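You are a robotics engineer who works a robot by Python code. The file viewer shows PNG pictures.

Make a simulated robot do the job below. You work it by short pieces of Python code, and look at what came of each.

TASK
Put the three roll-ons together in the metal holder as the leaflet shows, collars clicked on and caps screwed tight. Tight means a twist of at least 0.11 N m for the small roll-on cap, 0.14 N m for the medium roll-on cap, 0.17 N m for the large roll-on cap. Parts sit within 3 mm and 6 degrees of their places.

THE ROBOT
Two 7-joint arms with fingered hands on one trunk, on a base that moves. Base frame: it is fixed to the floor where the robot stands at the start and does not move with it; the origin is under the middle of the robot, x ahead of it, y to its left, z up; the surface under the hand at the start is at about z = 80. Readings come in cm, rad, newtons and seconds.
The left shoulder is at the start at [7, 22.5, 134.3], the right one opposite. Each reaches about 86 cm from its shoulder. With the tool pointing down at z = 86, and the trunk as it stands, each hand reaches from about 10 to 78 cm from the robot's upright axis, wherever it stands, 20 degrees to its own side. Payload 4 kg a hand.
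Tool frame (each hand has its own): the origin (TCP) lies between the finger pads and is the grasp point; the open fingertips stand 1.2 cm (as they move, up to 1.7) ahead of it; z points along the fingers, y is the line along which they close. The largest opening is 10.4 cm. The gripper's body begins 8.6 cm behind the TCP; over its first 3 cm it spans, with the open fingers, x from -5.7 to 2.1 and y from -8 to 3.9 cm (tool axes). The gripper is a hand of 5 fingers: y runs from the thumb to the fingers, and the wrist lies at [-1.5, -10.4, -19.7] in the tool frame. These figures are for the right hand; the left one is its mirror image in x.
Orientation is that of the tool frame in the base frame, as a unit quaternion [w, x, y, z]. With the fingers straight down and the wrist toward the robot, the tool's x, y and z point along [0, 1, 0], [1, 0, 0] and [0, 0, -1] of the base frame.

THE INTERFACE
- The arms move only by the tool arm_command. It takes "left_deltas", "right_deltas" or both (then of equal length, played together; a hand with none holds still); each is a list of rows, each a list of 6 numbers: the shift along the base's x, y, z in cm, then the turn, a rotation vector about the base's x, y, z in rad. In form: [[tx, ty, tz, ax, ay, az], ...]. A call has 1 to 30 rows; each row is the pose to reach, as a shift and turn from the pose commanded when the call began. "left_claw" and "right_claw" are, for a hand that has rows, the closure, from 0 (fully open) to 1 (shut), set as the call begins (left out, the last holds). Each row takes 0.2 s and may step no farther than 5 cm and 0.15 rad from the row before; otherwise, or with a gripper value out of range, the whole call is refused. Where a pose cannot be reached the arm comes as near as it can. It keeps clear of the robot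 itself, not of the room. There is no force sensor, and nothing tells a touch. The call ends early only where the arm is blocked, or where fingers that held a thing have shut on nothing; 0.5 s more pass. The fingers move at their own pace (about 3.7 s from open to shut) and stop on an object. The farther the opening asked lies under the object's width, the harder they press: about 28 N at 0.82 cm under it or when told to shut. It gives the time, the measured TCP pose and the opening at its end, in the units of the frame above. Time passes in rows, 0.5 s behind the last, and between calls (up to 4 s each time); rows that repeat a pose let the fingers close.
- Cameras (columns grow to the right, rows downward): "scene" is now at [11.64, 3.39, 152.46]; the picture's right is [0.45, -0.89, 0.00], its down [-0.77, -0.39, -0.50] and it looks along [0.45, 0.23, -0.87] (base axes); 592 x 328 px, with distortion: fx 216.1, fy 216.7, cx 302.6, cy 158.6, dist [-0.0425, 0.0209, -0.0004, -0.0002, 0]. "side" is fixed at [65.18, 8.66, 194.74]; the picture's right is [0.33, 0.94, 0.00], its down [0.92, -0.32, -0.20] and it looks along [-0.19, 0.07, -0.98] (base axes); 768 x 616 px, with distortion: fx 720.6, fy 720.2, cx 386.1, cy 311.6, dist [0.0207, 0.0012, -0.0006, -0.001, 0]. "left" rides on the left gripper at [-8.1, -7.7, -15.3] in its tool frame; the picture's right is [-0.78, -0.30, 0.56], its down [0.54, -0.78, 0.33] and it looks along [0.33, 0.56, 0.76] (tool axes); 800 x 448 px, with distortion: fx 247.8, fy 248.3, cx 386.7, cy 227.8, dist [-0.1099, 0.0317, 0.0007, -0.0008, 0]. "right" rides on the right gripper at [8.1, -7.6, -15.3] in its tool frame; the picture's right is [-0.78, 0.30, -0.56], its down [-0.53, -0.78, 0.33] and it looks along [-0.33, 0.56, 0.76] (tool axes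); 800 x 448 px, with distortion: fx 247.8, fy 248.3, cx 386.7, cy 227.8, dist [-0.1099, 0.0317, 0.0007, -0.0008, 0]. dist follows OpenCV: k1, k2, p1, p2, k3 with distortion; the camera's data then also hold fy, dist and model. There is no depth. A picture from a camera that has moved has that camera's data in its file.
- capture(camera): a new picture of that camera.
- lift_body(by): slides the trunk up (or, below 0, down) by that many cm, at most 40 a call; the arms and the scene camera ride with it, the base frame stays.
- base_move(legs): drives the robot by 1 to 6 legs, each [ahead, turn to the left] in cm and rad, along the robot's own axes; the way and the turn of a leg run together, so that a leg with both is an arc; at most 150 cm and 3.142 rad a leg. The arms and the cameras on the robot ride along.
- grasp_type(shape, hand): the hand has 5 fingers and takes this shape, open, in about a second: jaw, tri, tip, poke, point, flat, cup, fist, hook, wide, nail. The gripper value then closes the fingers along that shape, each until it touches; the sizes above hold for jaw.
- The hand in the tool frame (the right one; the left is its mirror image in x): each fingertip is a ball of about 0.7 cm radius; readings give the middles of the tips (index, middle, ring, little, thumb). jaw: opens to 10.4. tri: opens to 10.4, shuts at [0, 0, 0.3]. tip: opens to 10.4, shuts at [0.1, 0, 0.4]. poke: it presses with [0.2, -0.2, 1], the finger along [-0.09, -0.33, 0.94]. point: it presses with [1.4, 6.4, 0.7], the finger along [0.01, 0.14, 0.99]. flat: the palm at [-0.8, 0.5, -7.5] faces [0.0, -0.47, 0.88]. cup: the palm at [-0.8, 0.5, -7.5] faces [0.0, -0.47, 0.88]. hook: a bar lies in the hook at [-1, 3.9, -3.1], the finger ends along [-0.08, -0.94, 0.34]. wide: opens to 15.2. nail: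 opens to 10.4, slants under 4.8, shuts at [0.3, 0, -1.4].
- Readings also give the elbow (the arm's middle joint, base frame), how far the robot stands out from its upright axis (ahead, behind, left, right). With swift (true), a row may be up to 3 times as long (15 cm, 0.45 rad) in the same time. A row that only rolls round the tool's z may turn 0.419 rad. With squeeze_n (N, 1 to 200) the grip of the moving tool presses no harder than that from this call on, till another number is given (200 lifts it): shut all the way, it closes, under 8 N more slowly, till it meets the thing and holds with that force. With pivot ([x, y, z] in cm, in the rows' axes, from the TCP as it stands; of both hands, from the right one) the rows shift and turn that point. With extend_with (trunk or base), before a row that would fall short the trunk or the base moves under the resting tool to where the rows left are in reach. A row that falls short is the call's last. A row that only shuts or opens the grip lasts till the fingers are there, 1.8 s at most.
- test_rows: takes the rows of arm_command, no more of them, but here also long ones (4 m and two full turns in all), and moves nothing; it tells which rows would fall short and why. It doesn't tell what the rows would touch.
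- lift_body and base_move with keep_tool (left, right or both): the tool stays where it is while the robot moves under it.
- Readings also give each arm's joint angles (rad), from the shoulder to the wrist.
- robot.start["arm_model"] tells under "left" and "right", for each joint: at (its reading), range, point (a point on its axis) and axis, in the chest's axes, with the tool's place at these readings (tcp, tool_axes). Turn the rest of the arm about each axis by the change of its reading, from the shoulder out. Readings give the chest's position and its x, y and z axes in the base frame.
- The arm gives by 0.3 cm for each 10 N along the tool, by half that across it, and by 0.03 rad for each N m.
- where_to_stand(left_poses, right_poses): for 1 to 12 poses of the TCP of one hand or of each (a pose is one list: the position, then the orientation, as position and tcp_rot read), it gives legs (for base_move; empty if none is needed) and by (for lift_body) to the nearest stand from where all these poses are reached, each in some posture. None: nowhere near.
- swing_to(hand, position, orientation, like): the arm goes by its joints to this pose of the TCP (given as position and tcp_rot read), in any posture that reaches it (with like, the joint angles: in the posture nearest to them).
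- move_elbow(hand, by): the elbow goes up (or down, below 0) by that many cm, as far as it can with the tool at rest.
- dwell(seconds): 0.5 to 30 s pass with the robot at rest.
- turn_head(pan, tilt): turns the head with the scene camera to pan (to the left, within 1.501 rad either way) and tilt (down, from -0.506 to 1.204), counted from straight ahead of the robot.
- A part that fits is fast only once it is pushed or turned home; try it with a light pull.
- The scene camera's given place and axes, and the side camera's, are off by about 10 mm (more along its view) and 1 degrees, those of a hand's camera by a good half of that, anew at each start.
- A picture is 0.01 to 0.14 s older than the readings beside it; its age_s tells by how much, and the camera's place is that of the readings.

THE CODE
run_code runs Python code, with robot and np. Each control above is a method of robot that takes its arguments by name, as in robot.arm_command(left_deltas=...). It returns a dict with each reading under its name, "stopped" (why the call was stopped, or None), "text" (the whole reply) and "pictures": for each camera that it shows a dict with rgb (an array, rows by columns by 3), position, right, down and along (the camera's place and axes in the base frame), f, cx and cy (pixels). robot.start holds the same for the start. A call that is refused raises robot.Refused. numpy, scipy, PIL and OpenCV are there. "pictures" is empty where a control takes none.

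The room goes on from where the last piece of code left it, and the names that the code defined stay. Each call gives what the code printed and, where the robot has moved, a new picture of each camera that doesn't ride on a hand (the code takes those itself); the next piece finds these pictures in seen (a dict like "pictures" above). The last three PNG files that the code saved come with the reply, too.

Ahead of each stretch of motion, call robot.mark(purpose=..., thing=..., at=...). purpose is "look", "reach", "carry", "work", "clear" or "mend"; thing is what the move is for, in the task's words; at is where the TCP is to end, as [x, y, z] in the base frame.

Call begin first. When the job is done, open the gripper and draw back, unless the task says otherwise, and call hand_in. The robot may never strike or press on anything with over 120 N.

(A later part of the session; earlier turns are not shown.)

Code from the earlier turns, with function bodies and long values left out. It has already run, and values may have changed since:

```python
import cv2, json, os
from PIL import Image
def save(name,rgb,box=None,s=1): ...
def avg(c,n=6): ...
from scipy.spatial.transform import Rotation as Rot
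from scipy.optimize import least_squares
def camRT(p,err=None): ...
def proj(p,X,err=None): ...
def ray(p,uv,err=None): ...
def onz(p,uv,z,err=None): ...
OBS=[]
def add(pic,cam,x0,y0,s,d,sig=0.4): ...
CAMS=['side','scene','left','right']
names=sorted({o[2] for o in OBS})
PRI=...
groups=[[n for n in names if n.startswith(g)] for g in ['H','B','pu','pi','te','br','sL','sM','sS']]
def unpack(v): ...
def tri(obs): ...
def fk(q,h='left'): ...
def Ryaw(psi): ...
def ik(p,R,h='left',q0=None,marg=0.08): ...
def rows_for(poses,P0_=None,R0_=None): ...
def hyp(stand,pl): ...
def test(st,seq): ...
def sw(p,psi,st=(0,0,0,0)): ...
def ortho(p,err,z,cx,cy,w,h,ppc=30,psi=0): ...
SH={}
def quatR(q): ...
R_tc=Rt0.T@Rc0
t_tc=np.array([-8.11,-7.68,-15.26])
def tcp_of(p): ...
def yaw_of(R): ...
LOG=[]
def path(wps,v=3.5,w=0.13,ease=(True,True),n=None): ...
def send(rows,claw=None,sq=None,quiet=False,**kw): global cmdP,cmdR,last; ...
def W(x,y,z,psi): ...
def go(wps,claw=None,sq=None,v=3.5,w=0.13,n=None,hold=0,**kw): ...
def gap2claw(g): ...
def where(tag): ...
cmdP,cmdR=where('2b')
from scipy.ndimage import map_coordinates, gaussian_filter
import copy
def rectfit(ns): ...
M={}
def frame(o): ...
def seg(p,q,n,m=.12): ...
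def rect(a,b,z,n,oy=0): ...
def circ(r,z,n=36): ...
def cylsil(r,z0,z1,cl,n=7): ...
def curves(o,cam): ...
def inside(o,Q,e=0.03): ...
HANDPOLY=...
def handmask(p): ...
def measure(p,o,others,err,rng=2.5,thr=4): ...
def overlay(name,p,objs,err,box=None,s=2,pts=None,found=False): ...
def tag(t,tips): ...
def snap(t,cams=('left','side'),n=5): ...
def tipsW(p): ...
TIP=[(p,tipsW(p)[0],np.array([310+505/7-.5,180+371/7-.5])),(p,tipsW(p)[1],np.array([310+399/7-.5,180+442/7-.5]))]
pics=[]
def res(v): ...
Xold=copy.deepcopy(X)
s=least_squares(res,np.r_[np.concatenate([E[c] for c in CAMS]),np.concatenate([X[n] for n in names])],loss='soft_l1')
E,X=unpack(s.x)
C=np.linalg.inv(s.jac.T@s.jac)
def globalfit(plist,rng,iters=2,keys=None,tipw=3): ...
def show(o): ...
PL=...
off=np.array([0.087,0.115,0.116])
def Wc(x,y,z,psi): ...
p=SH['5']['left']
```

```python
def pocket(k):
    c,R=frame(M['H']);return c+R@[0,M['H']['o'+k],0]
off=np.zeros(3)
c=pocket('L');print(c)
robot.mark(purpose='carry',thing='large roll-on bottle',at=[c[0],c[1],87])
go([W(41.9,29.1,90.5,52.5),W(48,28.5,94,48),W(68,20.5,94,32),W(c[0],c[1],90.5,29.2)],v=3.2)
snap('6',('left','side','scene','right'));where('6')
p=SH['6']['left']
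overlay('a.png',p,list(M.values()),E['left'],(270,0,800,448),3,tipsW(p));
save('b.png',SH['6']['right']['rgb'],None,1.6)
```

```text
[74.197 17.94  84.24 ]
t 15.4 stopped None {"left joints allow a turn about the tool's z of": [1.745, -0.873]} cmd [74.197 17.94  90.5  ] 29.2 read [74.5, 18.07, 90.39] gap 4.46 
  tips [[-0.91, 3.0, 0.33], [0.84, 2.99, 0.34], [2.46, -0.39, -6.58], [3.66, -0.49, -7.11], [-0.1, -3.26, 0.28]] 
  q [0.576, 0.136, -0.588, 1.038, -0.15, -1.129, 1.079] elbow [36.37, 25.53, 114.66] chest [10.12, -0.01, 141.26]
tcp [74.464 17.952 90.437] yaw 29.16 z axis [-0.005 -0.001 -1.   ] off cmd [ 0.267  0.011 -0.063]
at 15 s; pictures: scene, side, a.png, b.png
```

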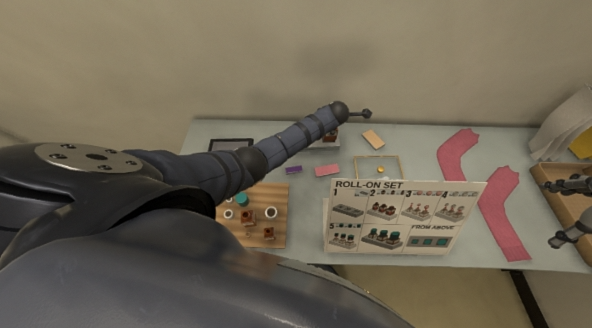

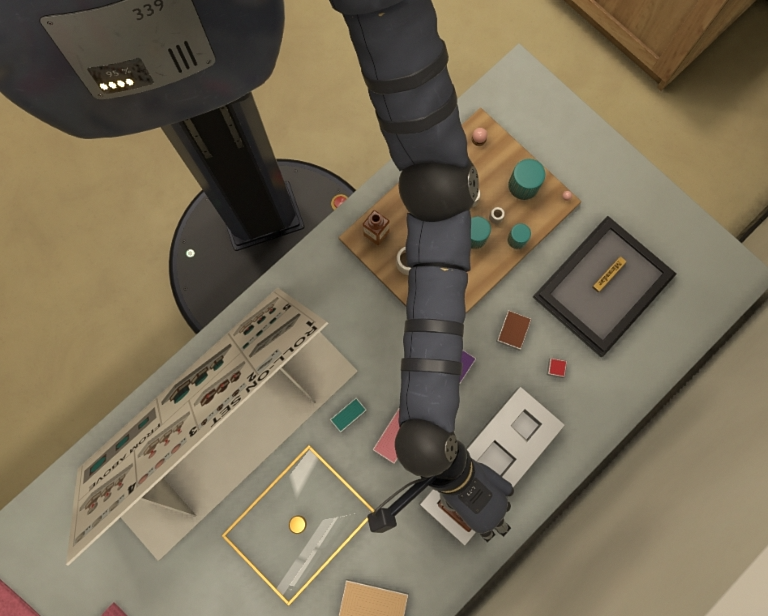

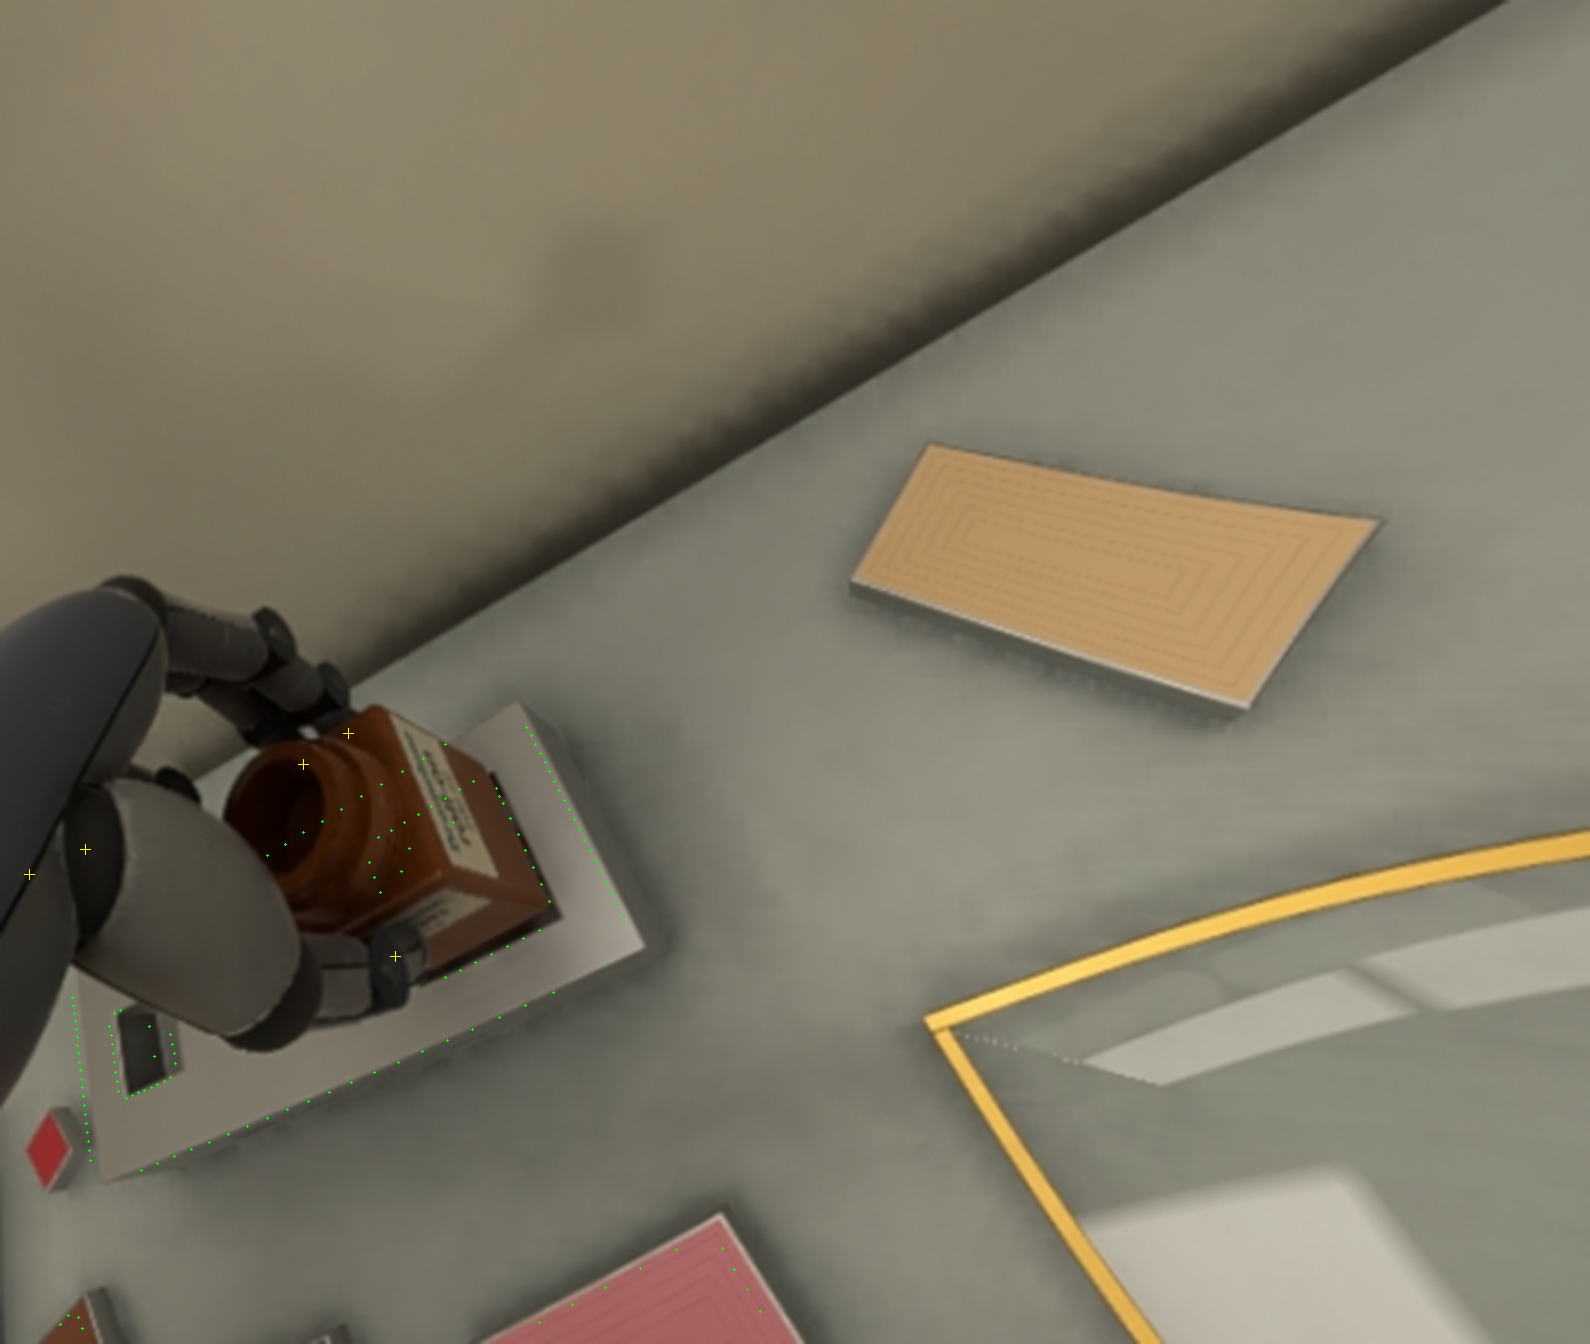

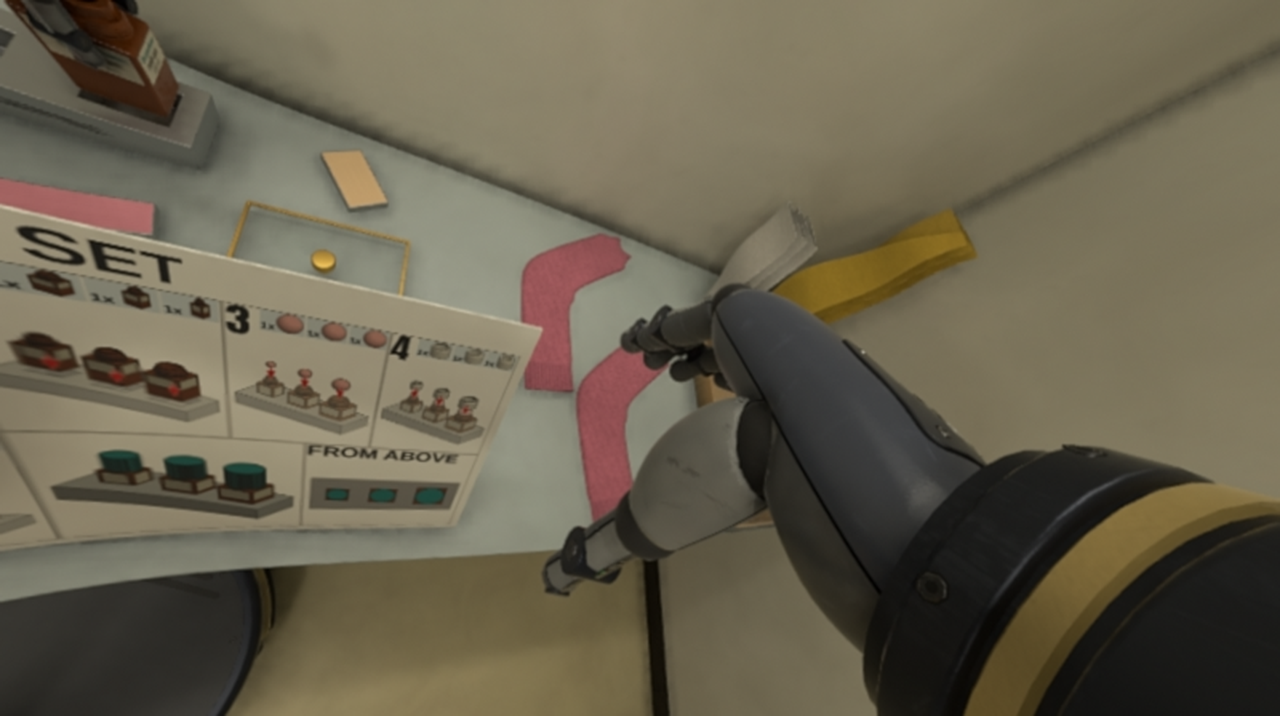

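```python
def ER(p): return E[p['cam']]+p.get('dp',np.zeros(6))
DPS=np.r_[[.08]*3,[.0015]*3]
onboard={n for n in M if n[:3] in('bot','col','cap')}
def globalfit(plist,rng,iters=2,tipw=4,verbose=True,free=None):
    var=[(n,k) for n,o in M.items() for k in o if k not in('type','tx','ty') and (free is None or n in free)]
    np_=len(plist);o0=24+7*np_
    col={v:o0+i for i,v in enumerate(var)};N=o0+len(var)
    for it in range(iters):
        A=np.zeros((N,N));b=np.zeros(N);stat=[]
        for ip,(p,ns) in enumerate(plist):
            c=p['cam'];ci=6*CAMS.index(c);e=ER(p);tc=camRT(p,e)[1];rs=[];pi=24+7*ip
            for n in ns:
                o=M[n];idx,uv,nn,w=measure(p,o,[M[k] for k in ns]+p.get('occ',[]),e,rng)
                if len(idx)<4: continue
                Q=curves(o,tc)[0][idx];f=lambda Q,e:((proj(p,Q,e)-uv)*nn).sum(1)
                r=f(Q,e);J=np.zeros((len(r),N))
                for j in range(6):
                    e2=e.copy();e2[j]+=1e-5;J[:,ci+j]=J[:,pi+j]=(f(Q,e2)-r)/1e-5
                for k in o:
                    if (n,k) in col:
                        o2=dict(o);o2[k]+=1e-4;J[:,col[n,k]]=(f(curves(o2,tc)[0][idx],e)-r)/1e-4
                if o['type']=='tile': J[:,pi+6]=1;r=r+p.get('tb',0)
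                rs.append(r)
                ww=w/(1+(r/(rng/3))**2)/0.8**2
                if o['type']=='bottle': ww=ww*np.where(idx<72,1,.3)
                A+=J.T@(J*ww[:,None]);b+=J.T@(r*ww)
            stat.append(round(float(np.median(abs(np.concatenate(rs)))),2))
            sg=DPS*(1e-3 if c=='side' else 1);dp=p.get('dp',np.zeros(6))
            for j in range(6): A[pi+j,pi+j]+=1/sg[j]**2;b[pi+j]+=dp[j]/sg[j]**2
            A[pi+6,pi+6]+=1;b[pi+6]+=p.get('tb',0)
        for q,x,uv in TIP:
            e=E['left'];r=proj(q,x,e)[0]-uv;J=np.zeros((2,N))
            for j in range(6):
                e2=e.copy();e2[j]+=1e-5;J[:,12+j]=(proj(q,x,e2)[0]-uv-r)/1e-5
            A+=tipw*J.T@J;b+=tipw*J.T@r
        for n in onboard:
            if (n,'z') in col and ('board','z') in col:
                J=np.zeros(N);J[col[n,'z']]=1;J[col[n,'h']]=-1;J[col['board','z']]=-1;r=M[n]['z']-M[n]['h']-M['board']['z']
                A+=1e4*np.outer(J,J);b+=1e4*J*r
        for i,c in enumerate(CAMS):
            for j in range(6): A[6*i+j,6*i+j]+=1/PRI[c][j]**2;b[6*i+j]+=E[c][j]/PRI[c][j]**2
        A[o0:,o0:]+=np.eye(N-o0)*.02
        d=-np.linalg.solve(A,b)
        for i,c in enumerate(CAMS): E[c]=E[c]+d[6*i:6*i+6]
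        for ip,(p,ns) in enumerate(plist): p['dp']=p.get('dp',np.zeros(6))+d[24+7*ip:30+7*ip];p['tb']=p.get('tb',0)+d[30+7*ip]
        for v in var: M[v[0]][v[1]]+=d[col[v]]
    print(rng,stat,'tips',[proj(q,x,E['left'])[0]-uv for q,x,uv in TIP])
    return A
def moved(o,pa,pb):
    """object fixed to the camera, from picture pa to picture pb"""
    Ra,ta=camRT(pa,ER(pa));Rb,tb=camRT(pb,ER(pb));c,R=frame(o);D=Rb@Ra.T
    return setframe(o,D@(c-ta)+tb,D@R)
def setframe(o,c,R):
    o=dict(o);o['x'],o['y'],o['z']=c;z=R[:,2];ax=np.cross([0,0,1],z);s=np.linalg.norm(ax);rv=ax/(s+1e-12)*np.arcsin(min(1,s))
    if 'tx' in o: o['tx'],o['ty']=rv[:2]
    if 'yaw' in o:
        Rz=Rot.from_rotvec(-rv).as_matrix()@R;o['yaw']=np.degrees(np.arctan2(Rz[1,0],Rz[0,0]))
    return o
held=dict(M['botL']);held['x']-=.15;held['y']-=.2
SH['6']['left']['occ']=[dict(moved(held,SH['5']['left'],SH['6']['left']),w=5.4)]
PL+=[(SH['4']['left'],list(M)),(SH['6']['left'],['H','pi','br'])]
globalfit(PL,4,2);globalfit(PL,2.5,3);A=globalfit(PL,1.5,4)
sd=np.sqrt(np.diag(np.linalg.inv(A)))
for i,c in enumerate(CAMS): print(c,E[c],sd[6*i:6*i+6])
for p,_ in PL: print(p['cam'],camRT(p)[0]@p['dp'][:3],camRT(p)[0]@p['dp'][3:]*1000,round(p['tb'],2))
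for n in M: print(n,show(M[n]))
p=SH['6']['left'];overlay('a.png',p,list(M.values())+p['occ'],ER(p),(270,180,600,448),4,tipsW(p));
p=SH['4']['left'];overlay('b.png',p,list(M.values()),ER(p),(270,0,800,448),3,tipsW(p));
```

```text
4 [0.4, 0.3, 0.4, 0.3, 0.3, 0.4, 0.4, 0.3, 0.5, 0.6, 0.1] tips [array([0.153, 0.497]), array([-0.351, -0.523])]
2.5 [0.2, 0.2, 0.2, 0.2, 0.2, 0.2, 0.28, 0.2, 0.4, 0.2, 0.2] tips [array([0.114, 0.525]), array([-0.308, -0.545])]
1.5 [0.2, 0.2, 0.19, 0.2, 0.11, 0.2, 0.2, 0.2, 0.3, 0.16, 0.1] tips [array([0.099, 0.542]), array([-0.308, -0.527])]
side [ 0.28  -0.91  -1.623 -0.001  0.002  0.001] [0.217 0.199 0.213 0.002 0.002 0.002]
scene [-0.671  0.551  0.323 -0.001  0.007  0.006] [0.227 0.238 0.219 0.003 0.003 0.003]
left [ 0.081 -0.498 -0.987  0.006 -0.005  0.   ] [0.041 0.046 0.138 0.001 0.001 0.002]
right [ 0.493  0.081  0.16   0.004  0.    -0.002] [0.134 0.091 0.116 0.002 0.001 0.002]
side [-0.  0.  0.] [ 0. -0. -0.] -0.42
left [-0.027  0.007 -0.011] [ 0.422  0.765 -0.873] -0.26
left [ 0.004 -0.038  0.049] [-1.019  0.149 -0.48 ] -0.32
left [-0.03   0.01  -0.036] [-0.311 -0.776  0.421] -0.36
left [ 0.077 -0.011 -0.018] [1.493 1.272 0.889] -0.18
right [-0.052  0.008 -0.038] [-0.649  0.831  0.972] -0.43
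right [0.022 0.012 0.05 ] [1.52  0.303 0.213] -0.46
right [ 0.036 -0.038 -0.004] [-0.865 -1.249 -1.027] -0.51
scene [-0.009  0.005 -0.005] [-0.043 -0.013 -0.138] -0.23
left [0.029 0.031 0.074] [-0.443 -0.827 -0.804] 0.05
left [-0.04   0.006 -0.071] [-0.522  0.063  0.672] -0.26
pu {'x': 55.337, 'y': 24.77, 'z': 81.305, 'yaw': 36.835, 'a': 2.269, 'b': 6.476, 'type': 'tile'}
pi {'x': 61.018, 'y': 12.775, 'z': 81.459, 'yaw': 37.952, 'a': 3.923, 'b': 9.511, 'type': 'tile'}
te {'x': 56.053, 'y': 5.907, 'z': 81.295, 'yaw': 21.243, 'a': 2.295, 'b': 5.068, 'type': 'tile'}
br {'x': 51.954, 'y': 35.822, 'z': 81.279, 'yaw': 49.585, 'a': 3.656, 'b': 5.094, 'type': 'tile'}
board {'x': 31.325, 'y': 34.183, 'z': 80.991, 'yaw': 24.617, 'a': 23.86, 'b': 33.889, 'type': 'board'}
H {'x': 70.662, 'y': 24.497, 'z': 83.752, 'yaw': 29.069, 'a': 8.95, 'b': 23.904, 'type': 'holder', 'oL': -7.402, 'oM': 0.804, 'oS': 7.997, 'wL': 5.38, 'wM': 4.358, 'wS': 3.459, 'zf': 81.499}
botL {'type': 'bottle', 'x': 41.702, 'y': 29.332, 'z': 89.628, 'yaw': 52.272, 'w': 5.096, 'ro': 1.374, 'ri': 1.374, 'hs': 2.175, 'h': 8.636, 'tx': 0.0, 'ty': 0.0}
botM {'type': 'bottle', 'x': 30.117, 'y': 29.035, 'z': 89.251, 'yaw': 35.526, 'w': 4.066, 'ro': 0.976, 'ri': 0.976, 'hs': 2.502, 'h': 8.259, 'tx': 0.0, 'ty': 0.0}
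botS {'type': 'bottle', 'x': 29.004, 'y': 19.998, 'z': 88.671, 'yaw': 35.075, 'w': 2.976, 'ro': 0.609, 'ri': 0.609, 'hs': 1.745, 'h': 7.68, 'tx': 0.0, 'ty': 0.0}
colL {'type': 'collar', 'x': 35.62, 'y': 23.442, 'z': 83.879, 'ro': 2.04, 'ri': 1.579, 'h': 2.889, 'tx': 0.0, 'ty': 0.0}
colM {'type': 'collar', 'x': 28.403, 'y': 36.824, 'z': 83.37, 'ro': 1.101, 'ri': 1.107, 'h': 2.379, 'tx': 0.0, 'ty': 0.0}
colS {'type': 'collar', 'x': 32.994, 'y': 39.932, 'z': 82.871, 'ro': 0.674, 'ri': 0.683, 'h': 1.879, 'tx': 0.0, 'ty': 0.0}
capL {'type': 'cap', 'x': 29.271, 'y': 46.34, 'z': 86.221, 'ro': 2.551, 'h': 5.23, 'tx': 0.0, 'ty': 0.0}
capM {'type': 'cap', 'x': 35.048, 'y': 35.278, 'z': 85.429, 'ro': 2.026, 'h': 4.439, 'tx': 0.0, 'ty': 0.0}
capS {'type': 'cap', 'x': 37.846, 'y': 41.795, 'z': 84.663, 'ro': 1.578, 'h': 3.672, 'tx': 0.0, 'ty': 0.0}
balL {'type': 'ball', 'x': 22.192, 'y': 34.889, 'z': 82.947, 'ro': 1.731}
balM {'type': 'ball', 'x': 18.857, 'y': 42.176, 'z': 82.552, 'ro': 1.229}
balS {'type': 'ball', 'x': 33.542, 'y': 52.264, 'z': 82.17, 'ro': 0.628}
at 15 s; pictures: a.png, b.png
```

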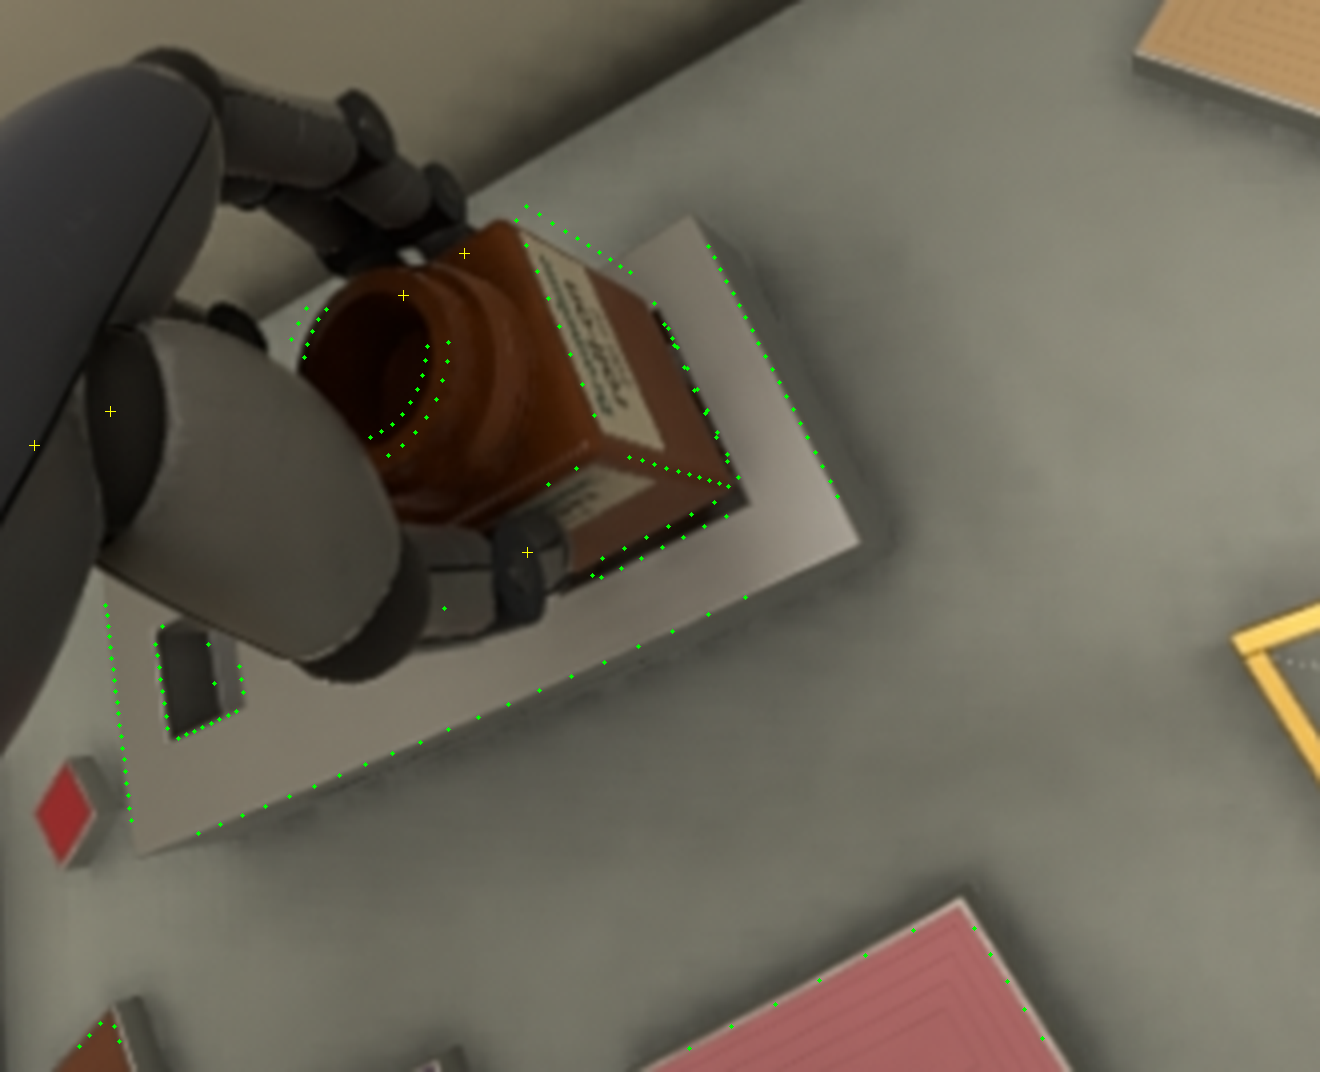

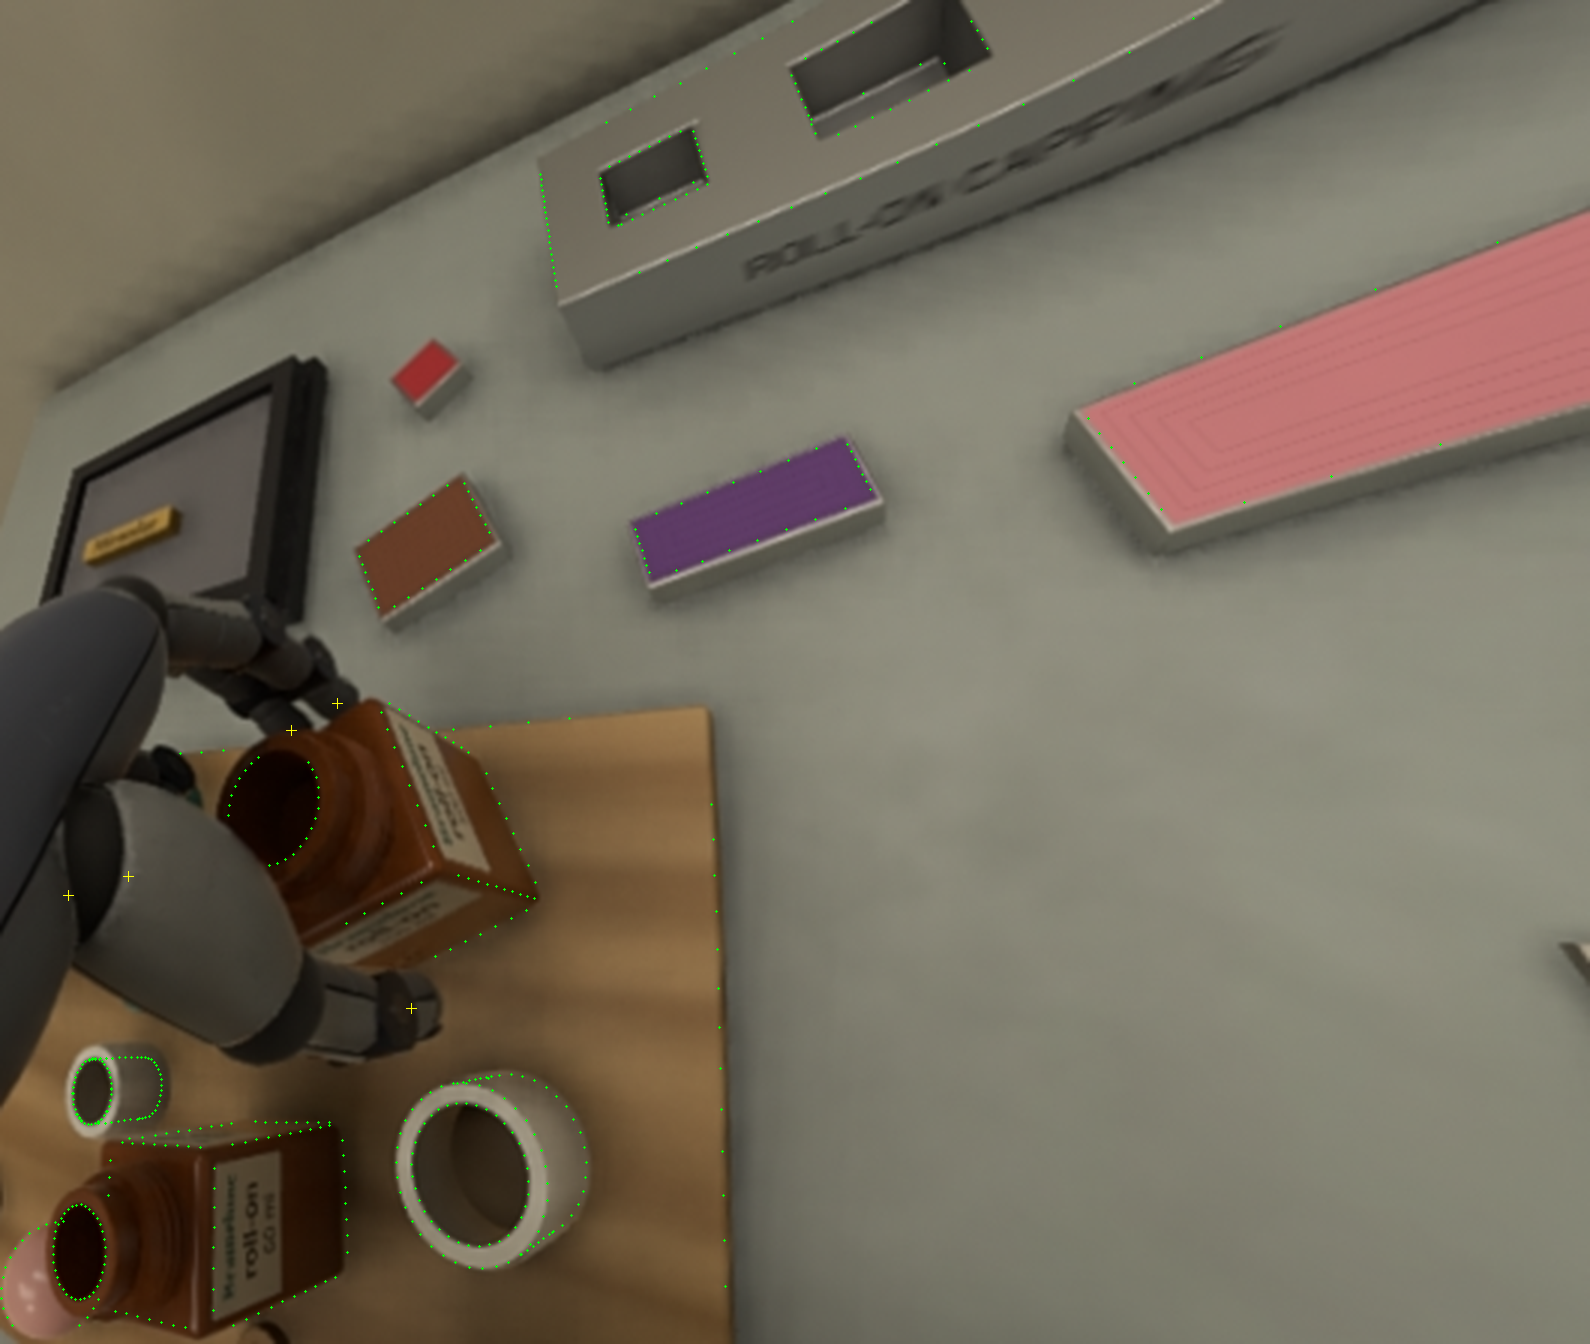

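```python
for n,v in dict(botL=1.8,botM=1.35,botS=.93,colM=1.54,colS=1.08).items(): M[n]['ro']=v
_curves=curves
def curves(o,cam):
    if o['type']!='bottle' or 'lt' not in o: return _curves(o,cam)
    c,R=frame(o);cl=(cam-c)@R;w=o['w'];L=[circ(o['ro'],0),circ(o['ri'],0)]
    vis=[]
    for i in range(4):
        n=np.array([np.cos(i*np.pi/2),np.sin(i*np.pi/2),0]);d=cl-n*w/2+[0,0,o['h']/2];vis.append(n@d/np.linalg.norm(d))
    for i in range(4):
        n=np.array([np.cos(i*np.pi/2),np.sin(i*np.pi/2),0]);t=np.array([-n[1],n[0],0]);z=np.array([0,0,1.])
        f=lambda a,b:n*w/2+t*a-z*b
        hide=lambda s,ok:s if ok else (s[0]*0-z*o['h']*.7,s[1])
        L.append(hide(seg(f(-w/2,o['hs']),f(w/2,o['hs']),8),vis[i]<0))
        L.append(hide(seg(f(-w/2,o['h']),f(w/2,o['h']),10),vis[i]>0.1))
        L.append(hide(seg(f(w/2-.04,o['hs'])-.04*n,f(w/2-.04,o['h'])-.04*n,10),vis[i]*vis[(i+1)%4]<0))
        q=[f(-o['lw'],o['lt']),f(o['lw'],o['lt']),f(o['lw'],o['lb']),f(-o['lw'],o['lb'])]
        L+=[hide(seg(q[j],q[(j+1)%4],8),vis[i]>.15) for j in range(4)]
    return np.concatenate([l[0] for l in L])@R.T+c,np.concatenate([l[1] for l in L])@R.T
def onface(p,o,uv,i):
    c,R=frame(o);n=R@[np.cos(i*np.pi/2),np.sin(i*np.pi/2),0];t,d=ray(p,uv,ER(p))
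    return (t+d*(((c+n*o['w']/2-t)@n)/(d@n))[:,None]-c)@R
p=SH['4']['left']
print(onface(p,M['botL'],np.array([(533,338),(650,635),(741,663),(634,402),(630,657)])/6+[309.5,179.5],3))
print(onface(p,M['botM'],np.array([(217,1160),(281,1153),(283,1291),(215,1316),(200,1150),(197,1335)])/3+[269.5,-.5],3))
p=SH['0']['left']
print(onface(p,M['botS'],np.array([(1101,370),(1058,455),(1018,455),(1057,378),(1122,360),(1073,464)])/4+[429.5,189.5],0))
```

```text
[[ 2.227 -2.548 -2.615]
 [-2.147 -2.548 -2.584]
 [-2.102 -2.548 -5.192]
 [ 2.137 -2.548 -5.382]
 [-2.559 -2.548 -1.787]]
[[ 1.738 -2.033 -2.597]
 [ 1.576 -2.033 -5.192]
 [-1.784 -2.033 -5.151]
 [-1.673 -2.033 -2.548]
 [ 2.044 -2.033 -1.979]
 [-1.896 -2.033 -1.947]]
[[ 1.488 -1.47  -3.183]
 [ 1.488  1.084 -3.422]
 [ 1.488  0.865 -5.962]
 [ 1.488 -1.62  -5.659]
 [ 1.488 -1.621 -2.303]
 [ 1.488  1.436 -2.366]]
at 15 s; pictures: none, as the robot has not moved
```

```python
M['botL'].update(lw=2.15,lt=2.6,lb=5.25,hs=1.95);M['botM'].update(lw=1.7,lt=2.6,lb=5.15,hs=2.1);M['botS'].update(lw=1.25,lt=2.8,lb=5.3,hs=2.1)
SH['6']['left']['occ']=[dict(moved(dict(M['botL'],x=M['botL']['x']-.15,y=M['botL']['y']-.2),SH['5']['left'],SH['6']['left']),w=5.3)]
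globalfit(PL,1.5,4);globalfit(PL,1.0,4)
for n in ['H','board','botL','botM','botS','colL','colM','colS']: print(n,show(M[n]))
print(E['left'])
def fitobj(o,ps,keys,rngs=(3,2,1.5,1.2,1,1),others=(),prior=None,verbose=True):
    o=dict(o);o0=dict(o)
    for rng in rngs:
        A=np.zeros((len(keys),)*2);b=np.zeros(len(keys));st=[]
        for p in ps:
            e=ER(p);tc=camRT(p,e)[1];idx,uv,nn,w=measure(p,o,[o]+list(others),e,rng)
            if len(idx)<3: continue
            f=lambda o:((proj(p,curves(o,tc)[0][idx],e)-uv)*nn).sum(1)
            r=f(o);J=np.array([(f(dict(o,**{k:o[k]+1e-5}))-r)/1e-5 for k in keys]).T
            ww=w/(1+(r/(rng/3))**2)/.6**2;A+=J.T@(J*ww[:,None]);b+=J.T@(r*ww);st.append((len(r),round(float(np.median(abs(r))),2)))
        for i,k in enumerate(keys):
            s=(prior or {}).get(k,{'yaw':10,'tx':.1,'ty':.1}.get(k,2));A[i,i]+=1/s**2;b[i]+=(o[k]-o0[k])/s**2
        d=-np.linalg.solve(A,b)
        for i,k in enumerate(keys): o[k]+=d[i]
    if verbose: print('fit',st,{k:(round(float(o[k]),3),round(float(s),3)) for k,s in zip(keys,np.sqrt(np.diag(np.linalg.inv(A))))})
    return o
def fitcam(p,ns,occ=(),rngs=(2.5,1.5,1,1),sg=None):
    sg=np.r_[[.05]*3,[.0012]*3] if sg is None else sg
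    for rng in rngs:
        dp=p.get('dp',np.zeros(6));A=np.diag(1/sg**2);b=dp/sg**2;e=ER(p);tc=camRT(p,e)[1];rs=[]
        for n in ns:
            o=M[n];idx,uv,nn,w=measure(p,o,list(M.values())+list(occ),e,rng)
            if len(idx)<3: continue
            Q=curves(o,tc)[0][idx];f=lambda e:((proj(p,Q,e)-uv)*nn).sum(1)-(.25 if o['type']=='tile' else 0)
            r=f(e);J=np.array([(f(e+1e-5*np.eye(6)[j])-r)/1e-5 for j in range(6)]).T
            ww=w/(1+(r/(rng/3))**2)/.8**2;A+=J.T@(J*ww[:,None]);b+=J.T@(r*ww);rs.append(r)
        p['dp']=dp-np.linalg.solve(A,b)
    print('cam',len(np.concatenate(rs)),round(np.median(abs(np.concatenate(rs))),2),camRT(p)[0]@p['dp'][:3])
def tcpT(p):
    Rc,tc=camRT(p,p.get('dp',np.zeros(6)));Rt=Rc@R_tc.T;return tc-Rt@t_tc,Rt
def foot(o):
    c,R=frame(o);return c-R[:,2]*o['h']
p=SH['6']['left']
held=fitobj(dict(p['occ'][0],**{k:M['botL'][k] for k in('w','ro','ri','hs','h','lw','lt','lb')}),[p],['x','y','z','yaw','tx','ty'])
T,Rt=tcpT(p);print('foot',foot(held),'pocket',pocket('L'),'foot in tool',(foot(held)-T)@Rt,'top in tool',(frame(held)[0]-T)@Rt)
overlay('a.png',p,[M['H'],held],ER(p),(310,200,510,360),7,tipsW(p))
p=SH['6']['right'];fitcam(p,['H','pi'],[held]);overlay('b.png',p,[M['H'],held],ER(p),(0,0,160,110),8);
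```

```text
1.5 [0.2, 0.2, 0.18, 0.2, 0.2, 0.2, 0.2, 0.2, 0.3, 0.2, 0.1] tips [array([0.072, 0.559]), array([-0.313, -0.513])]
1.0 [0.1, 0.15, 0.1, 0.13, 0.2, 0.16, 0.2, 0.14, 0.2, 0.2, 0.13] tips [array([0.082, 0.548]), array([-0.316, -0.515])]
H {'x': 70.665, 'y': 24.493, 'z': 83.749, 'yaw': 29.04, 'a': 8.944, 'b': 23.898, 'type': 'holder', 'oL': -7.4, 'oM': 0.806, 'oS': 8.005, 'wL': 5.374, 'wM': 4.353, 'wS': 3.453, 'zf': 81.507}
board {'x': 31.313, 'y': 34.203, 'z': 80.96, 'yaw': 24.619, 'a': 23.857, 'b': 33.908, 'type': 'board'}
botL {'type': 'bottle', 'x': 41.705, 'y': 29.334, 'z': 89.619, 'yaw': 52.27, 'w': 5.119, 'ro': 1.798, 'ri': 1.374, 'hs': 2.133, 'h': 8.659, 'tx': 0.0, 'ty': 0.0, 'lw': 2.199, 'lt': 2.481, 'lb': 5.33}
botM {'type': 'bottle', 'x': 30.118, 'y': 29.04, 'z': 89.235, 'yaw': 34.037, 'w': 4.097, 'ro': 1.311, 'ri': 0.977, 'hs': 2.129, 'h': 8.275, 'tx': 0.0, 'ty': 0.0, 'lw': 1.719, 'lt': 2.48, 'lb': 5.263}
botS {'type': 'bottle', 'x': 28.997, 'y': 20.007, 'z': 88.631, 'yaw': 33.989, 'w': 3.109, 'ro': 0.868, 'ri': 0.609, 'hs': 2.149, 'h': 7.672, 'tx': 0.0, 'ty': 0.0, 'lw': 1.195, 'lt': 2.777, 'lb': 5.579}
colL {'type': 'collar', 'x': 35.617, 'y': 23.451, 'z': 83.861, 'ro': 2.041, 'ri': 1.58, 'h': 2.902, 'tx': 0.0, 'ty': 0.0}
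colM {'type': 'collar', 'x': 28.407, 'y': 36.833, 'z': 83.375, 'ro': 1.543, 'ri': 1.109, 'h': 2.417, 'tx': 0.0, 'ty': 0.0}
colS {'type': 'collar', 'x': 32.992, 'y': 39.94, 'z': 82.878, 'ro': 1.089, 'ri': 0.686, 'h': 1.919, 'tx': 0.0, 'ty': 0.0}
[ 0.091 -0.489 -0.992  0.006 -0.005  0.   ]
fit [(84, 0.2)] {'x': (74.405, 0.027), 'y': (17.87, 0.057), 'z': (93.437, 0.079), 'yaw': (29.815, 0.312), 'tx': (-0.007, 0.006), 'ty': (0.001, 0.004)}
foot [74.399 17.808 84.778] pocket [74.257 18.024 83.749] foot in tool [-0.121 -0.051  5.586] top in tool [-0.058 -0.063 -3.073]
cam 51 0.1 [ 0.019 -0.004  0.01 ]
at 15 s; pictures: a.png, b.png
```

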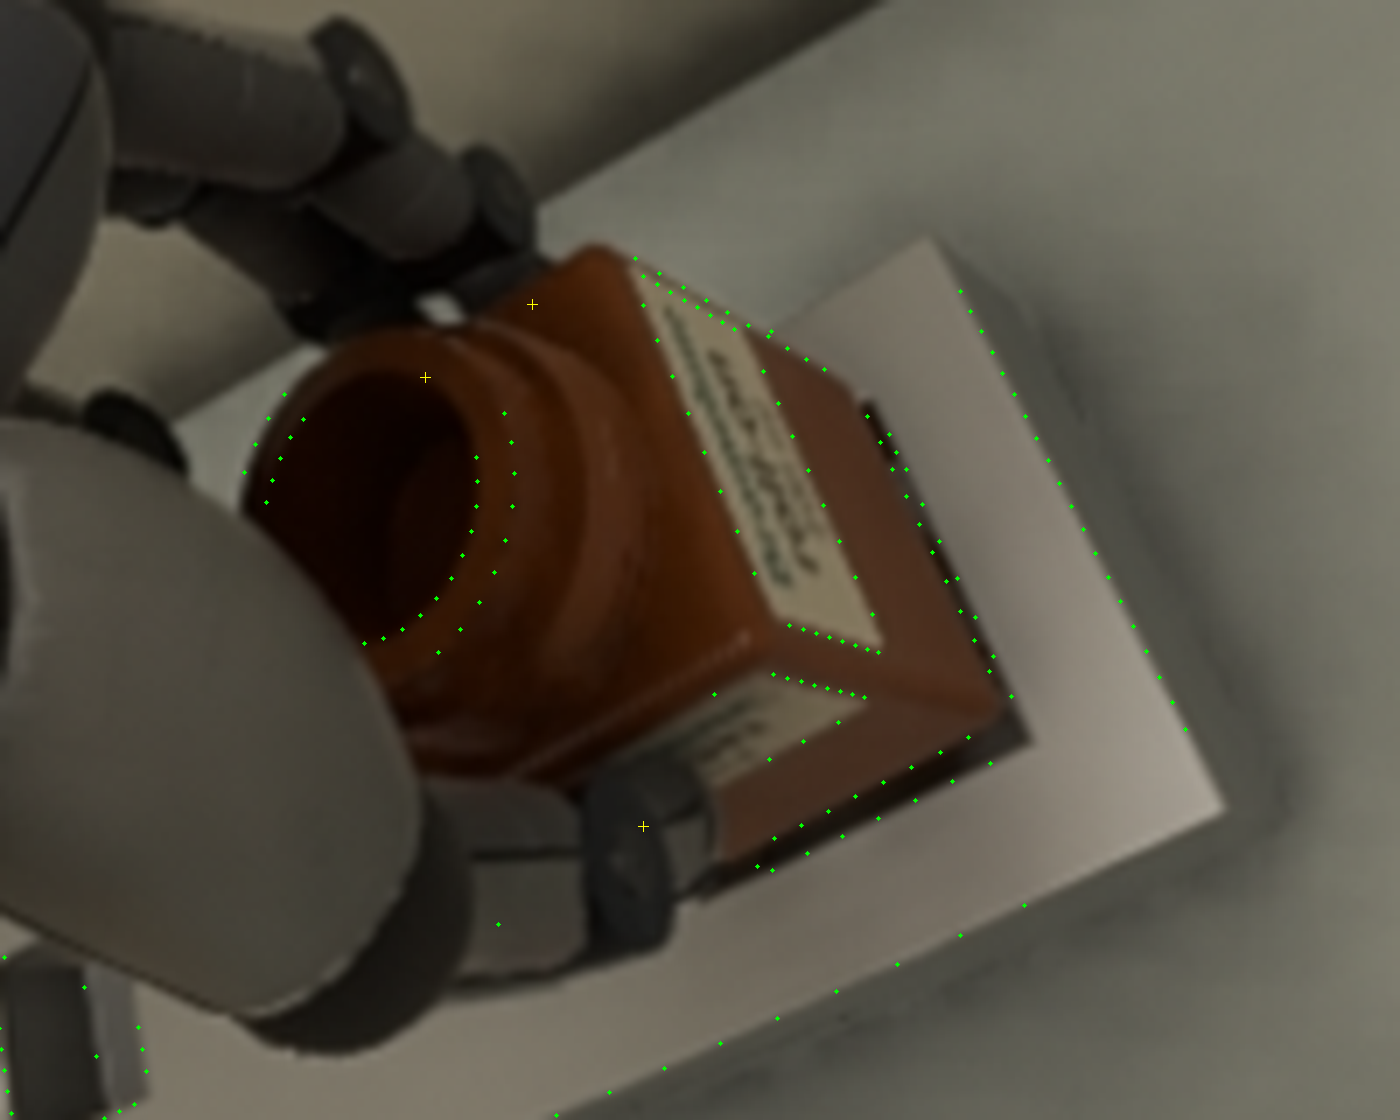

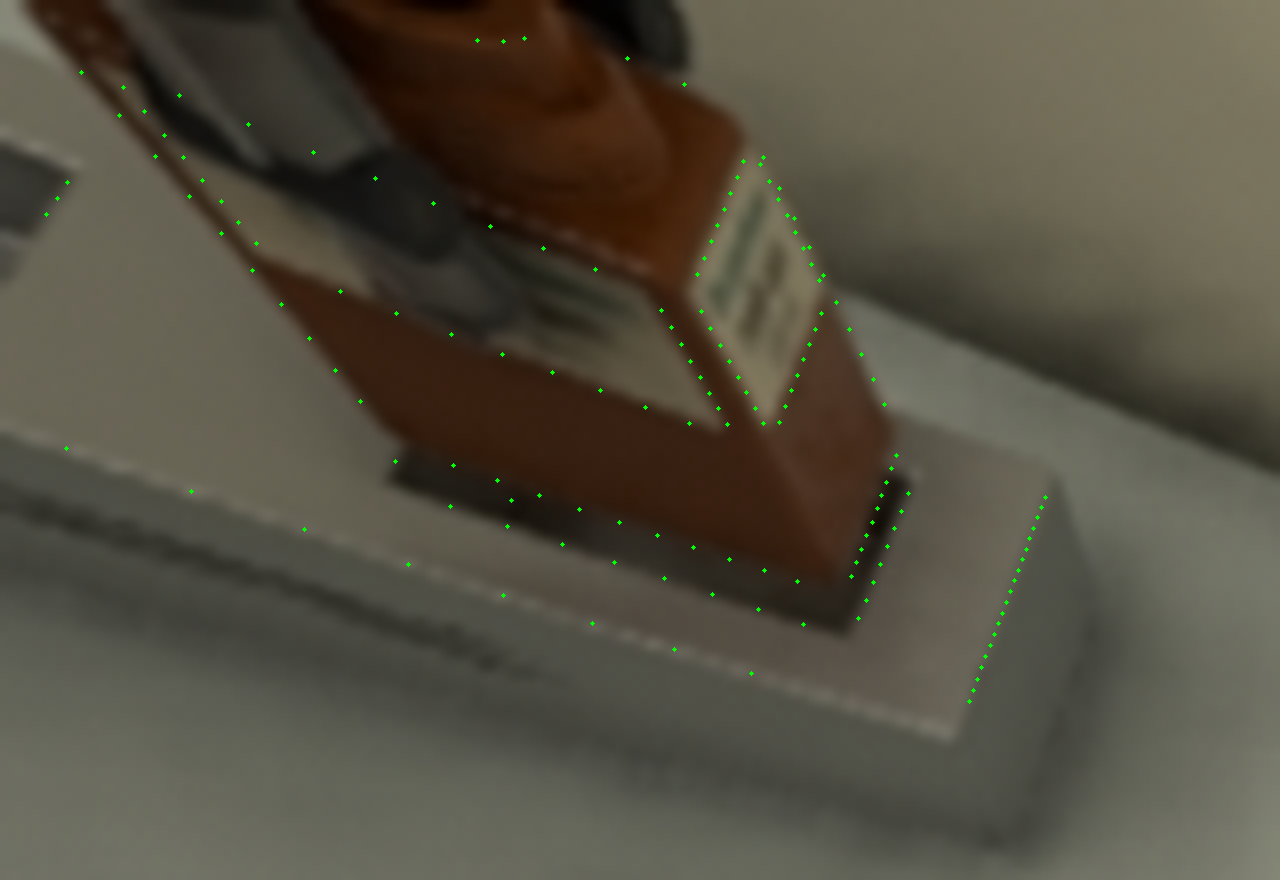

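```python
held=fitobj(held,[SH['6']['left'],SH['6']['right']],['x','y','z','yaw','tx','ty'],rngs=(1,1,1));print(foot(held))
def rel(d,dyaw=0,tilt=(0,0)):
    return (cmdP+np.array(d,float),Rot.from_rotvec([tilt[0],tilt[1],np.radians(dyaw)]).as_matrix()@cmdR)
def track(o,ta,tb,ns=('H','pi','pu','br'),keys=('x','y','z','yaw','tx','ty'),extra=()):
    p=SH[tb]['left'];o=moved(o,SH[ta]['left'],p);p0=tcpT(p)[0]
    fitcam(p,ns,[o]);o=dict(o);d=tcpT(p)[0]-p0;o['x']+=d[0];o['y']+=d[1];o['z']+=d[2]
    print('carried',frame(o)[0])
    o=fitobj(o,[p]+[SH[tb][c] for c in extra],[k for k in keys if k in o],rngs=(2,1.5,1,1,1),others=[M['H']],prior=dict(x=.2,y=.2,z=.1,tx=.015,ty=.015))
    T,Rt=tcpT(p);print('tcp',T,'off cmd',T-cmdP,'in tool',(frame(o)[0]-T)@Rt)
    return o
d=pocket('L')+[0,0,.25]-foot(held)
go([rel(d,M['H']['yaw']-held['yaw'])],n=3,quiet=True)
snap('7',('left','right'));SH['7']['right']['dp']=SH['6']['right']['dp']
held=track(held,'6','7',extra=['right']);print(foot(held)-pocket('L'))
```

```text
fit [(80, 0.2), (97, 0.3)] {'x': (74.398, 0.023), 'y': (17.869, 0.036), 'z': (93.449, 0.047), 'yaw': (29.538, 0.227), 'tx': (-0.003, 0.004), 'ty': (0.0, 0.003)}
[74.394 17.84  84.79 ]
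t 16.5 stopped None {"left joints allow a turn about the tool's z of": [1.745, -0.873]} cmd [74.06  18.124 89.709] 28.7 read [74.19, 18.09, 89.6] gap 4.46 
  tips [[-0.91, 3.0, 0.33], [0.84, 2.99, 0.34], [2.46, -0.39, -6.58], [3.66, -0.49, -7.11], [-0.1, -3.26, 0.28]] 
  q [0.565, 0.14, -0.59, 1.028, -0.152, -1.105, 1.079] elbow [35.85, 26.06, 114.39] chest [10.11, 0.01, 141.26]
cam 109 0.2 [ 0.03   0.069 -0.009]
carried [74.102 18.053 92.658]
fit [(77, 0.2), (94, 0.3)] {'x': (74.09, 0.021), 'y': (18.061, 0.032), 'z': (92.673, 0.041), 'yaw': (28.935, 0.25), 'tx': (-0.0, 0.004), 'ty': (-0.004, 0.004)}
tcp [74.125 18.136 89.573] off cmd [ 0.065  0.012 -0.136] in tool [-0.042 -0.074 -3.1  ]
[-0.131  0.036  0.265]
at 16 s; pictures: scene, side
```

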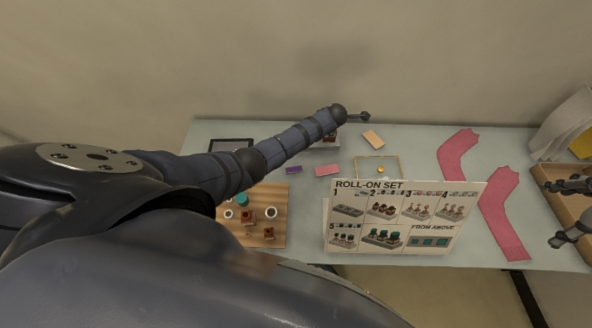

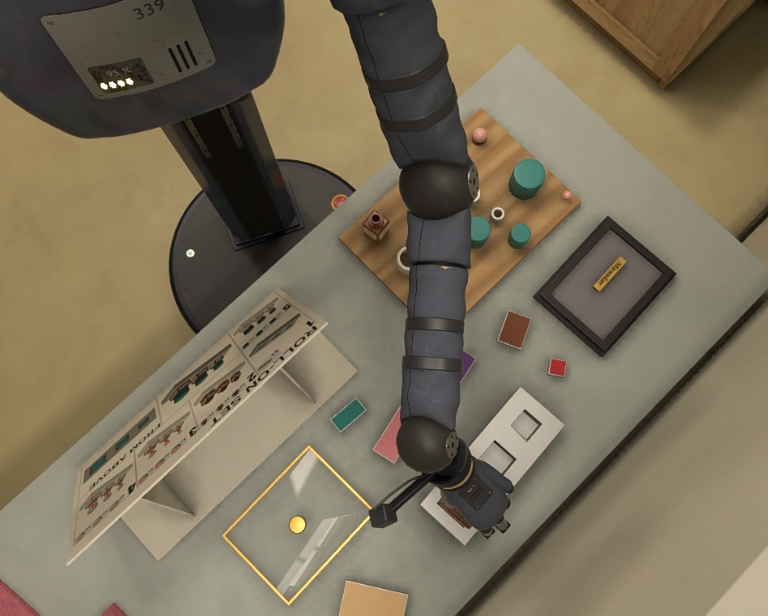

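```python
_send=send
def send(rows,claw=None,sq=None,quiet=False,**kw):
    global cmdP,cmdR,last
    if claw is not None: kw['left_claw']=float(claw)
    if sq is not None: kw['squeeze_n']=sq
    r=robot.arm_command(left_deltas=rows,**kw); last=r
    cmdP=cmdP+np.array(rows[-1][:3]); cmdR=Rot.from_rotvec(rows[-1][3:]).as_matrix()@cmdR
    LOG.append((cmdP.copy(),cmdR.copy(),{k:v for k,v in r.items() if k!='pictures'}))
    extra={k:v for k,v in r.items() if k not in robot.start and 'allow a turn' not in k}
    tp=r['left_fingertips']
    print('t',r['time'],r['stopped'] or '',extra or '','cmd',cmdP,round(yaw_of(cmdR),1),'read-cmd',np.round(r['left_position']-cmdP,2),'gap',r['left_finger_gap'],'tips',tp[0],tp[1],tp[4])
    if not quiet: print('   q',r['left_joint angles'],'elbow',r['left_elbow'],'chest z',r['chest position'][2])
    if r['stopped']: raise RuntimeError(r['stopped'])
    return r
go([rel([.08,-.02,-.15]),rel([.09,-.02,-.9])],n=4,quiet=True)
snap('8',('left','right'));SH['8']['right']['dp']=SH['6']['right']['dp']
held=track(held,'7','8',extra=['right']);d=foot(held)-pocket('L');print(d)
if d[2]<-.45:
    go([rel([-d[0]*.5,-d[1]*.5,M['H']['zf']-foot(held)[2]-.05])],n=4,quiet=True)
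    snap('9',('left','right'));SH['9']['right']['dp']=SH['6']['right']['dp']
    held=track(held,'8','9',extra=['right']);d=foot(held)-pocket('L');print(d)
    p=SH['9']['left'];overlay('a.png',p,[M['H'],held],ER(p),(310,200,510,360),6,tipsW(p));
```

```text
t 17.7   cmd [74.15  18.104 88.809] 28.7 read-cmd [ 0.22  0.04 -0.11] gap 4.45 tips [-0.91, 3.0, 0.33] [0.84, 2.99, 0.34] [-0.11, -3.07, 0.33]
cam 103 0.1 [-0.013  0.008 -0.035]
carried [74.24  18.075 91.85 ]
fit [(83, 0.1), (96, 0.3)] {'x': (74.25, 0.021), 'y': (18.136, 0.033), 'z': (91.78, 0.041), 'yaw': (28.681, 0.237), 'tx': (-0.007, 0.003), 'ty': (-0.0, 0.003)}
tcp [74.27  18.149 88.75 ] off cmd [ 0.121  0.045 -0.06 ] in tool [ 0.005 -0.037 -3.031]
[-0.005  0.053 -0.628]
t 18.7   cmd [74.152 18.078 87.145] 28.7 read-cmd [0.21 0.14 0.06] gap 4.43 tips [-0.91, 3.0, 0.33] [0.84, 2.99, 0.34] [-0.11, -3.07, 0.33]
cam 102 0.1 [-0.047  0.043  0.015]
carried [74.245 18.058 90.088]
fit [(62, 0.2), (98, 0.2)] {'x': (74.259, 0.022), 'y': (18.052, 0.032), 'z': (90.077, 0.04), 'yaw': (28.48, 0.283), 'tx': (-0.001, 0.005), 'ty': (-0.006, 0.005)}
tcp [74.27  18.067 87.057] off cmd [ 0.118 -0.011 -0.088] in tool [-0.004 -0.027 -3.02 ]
[ 0.051  0.019 -2.331]
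at 19 s; pictures: scene, side, a.png
```

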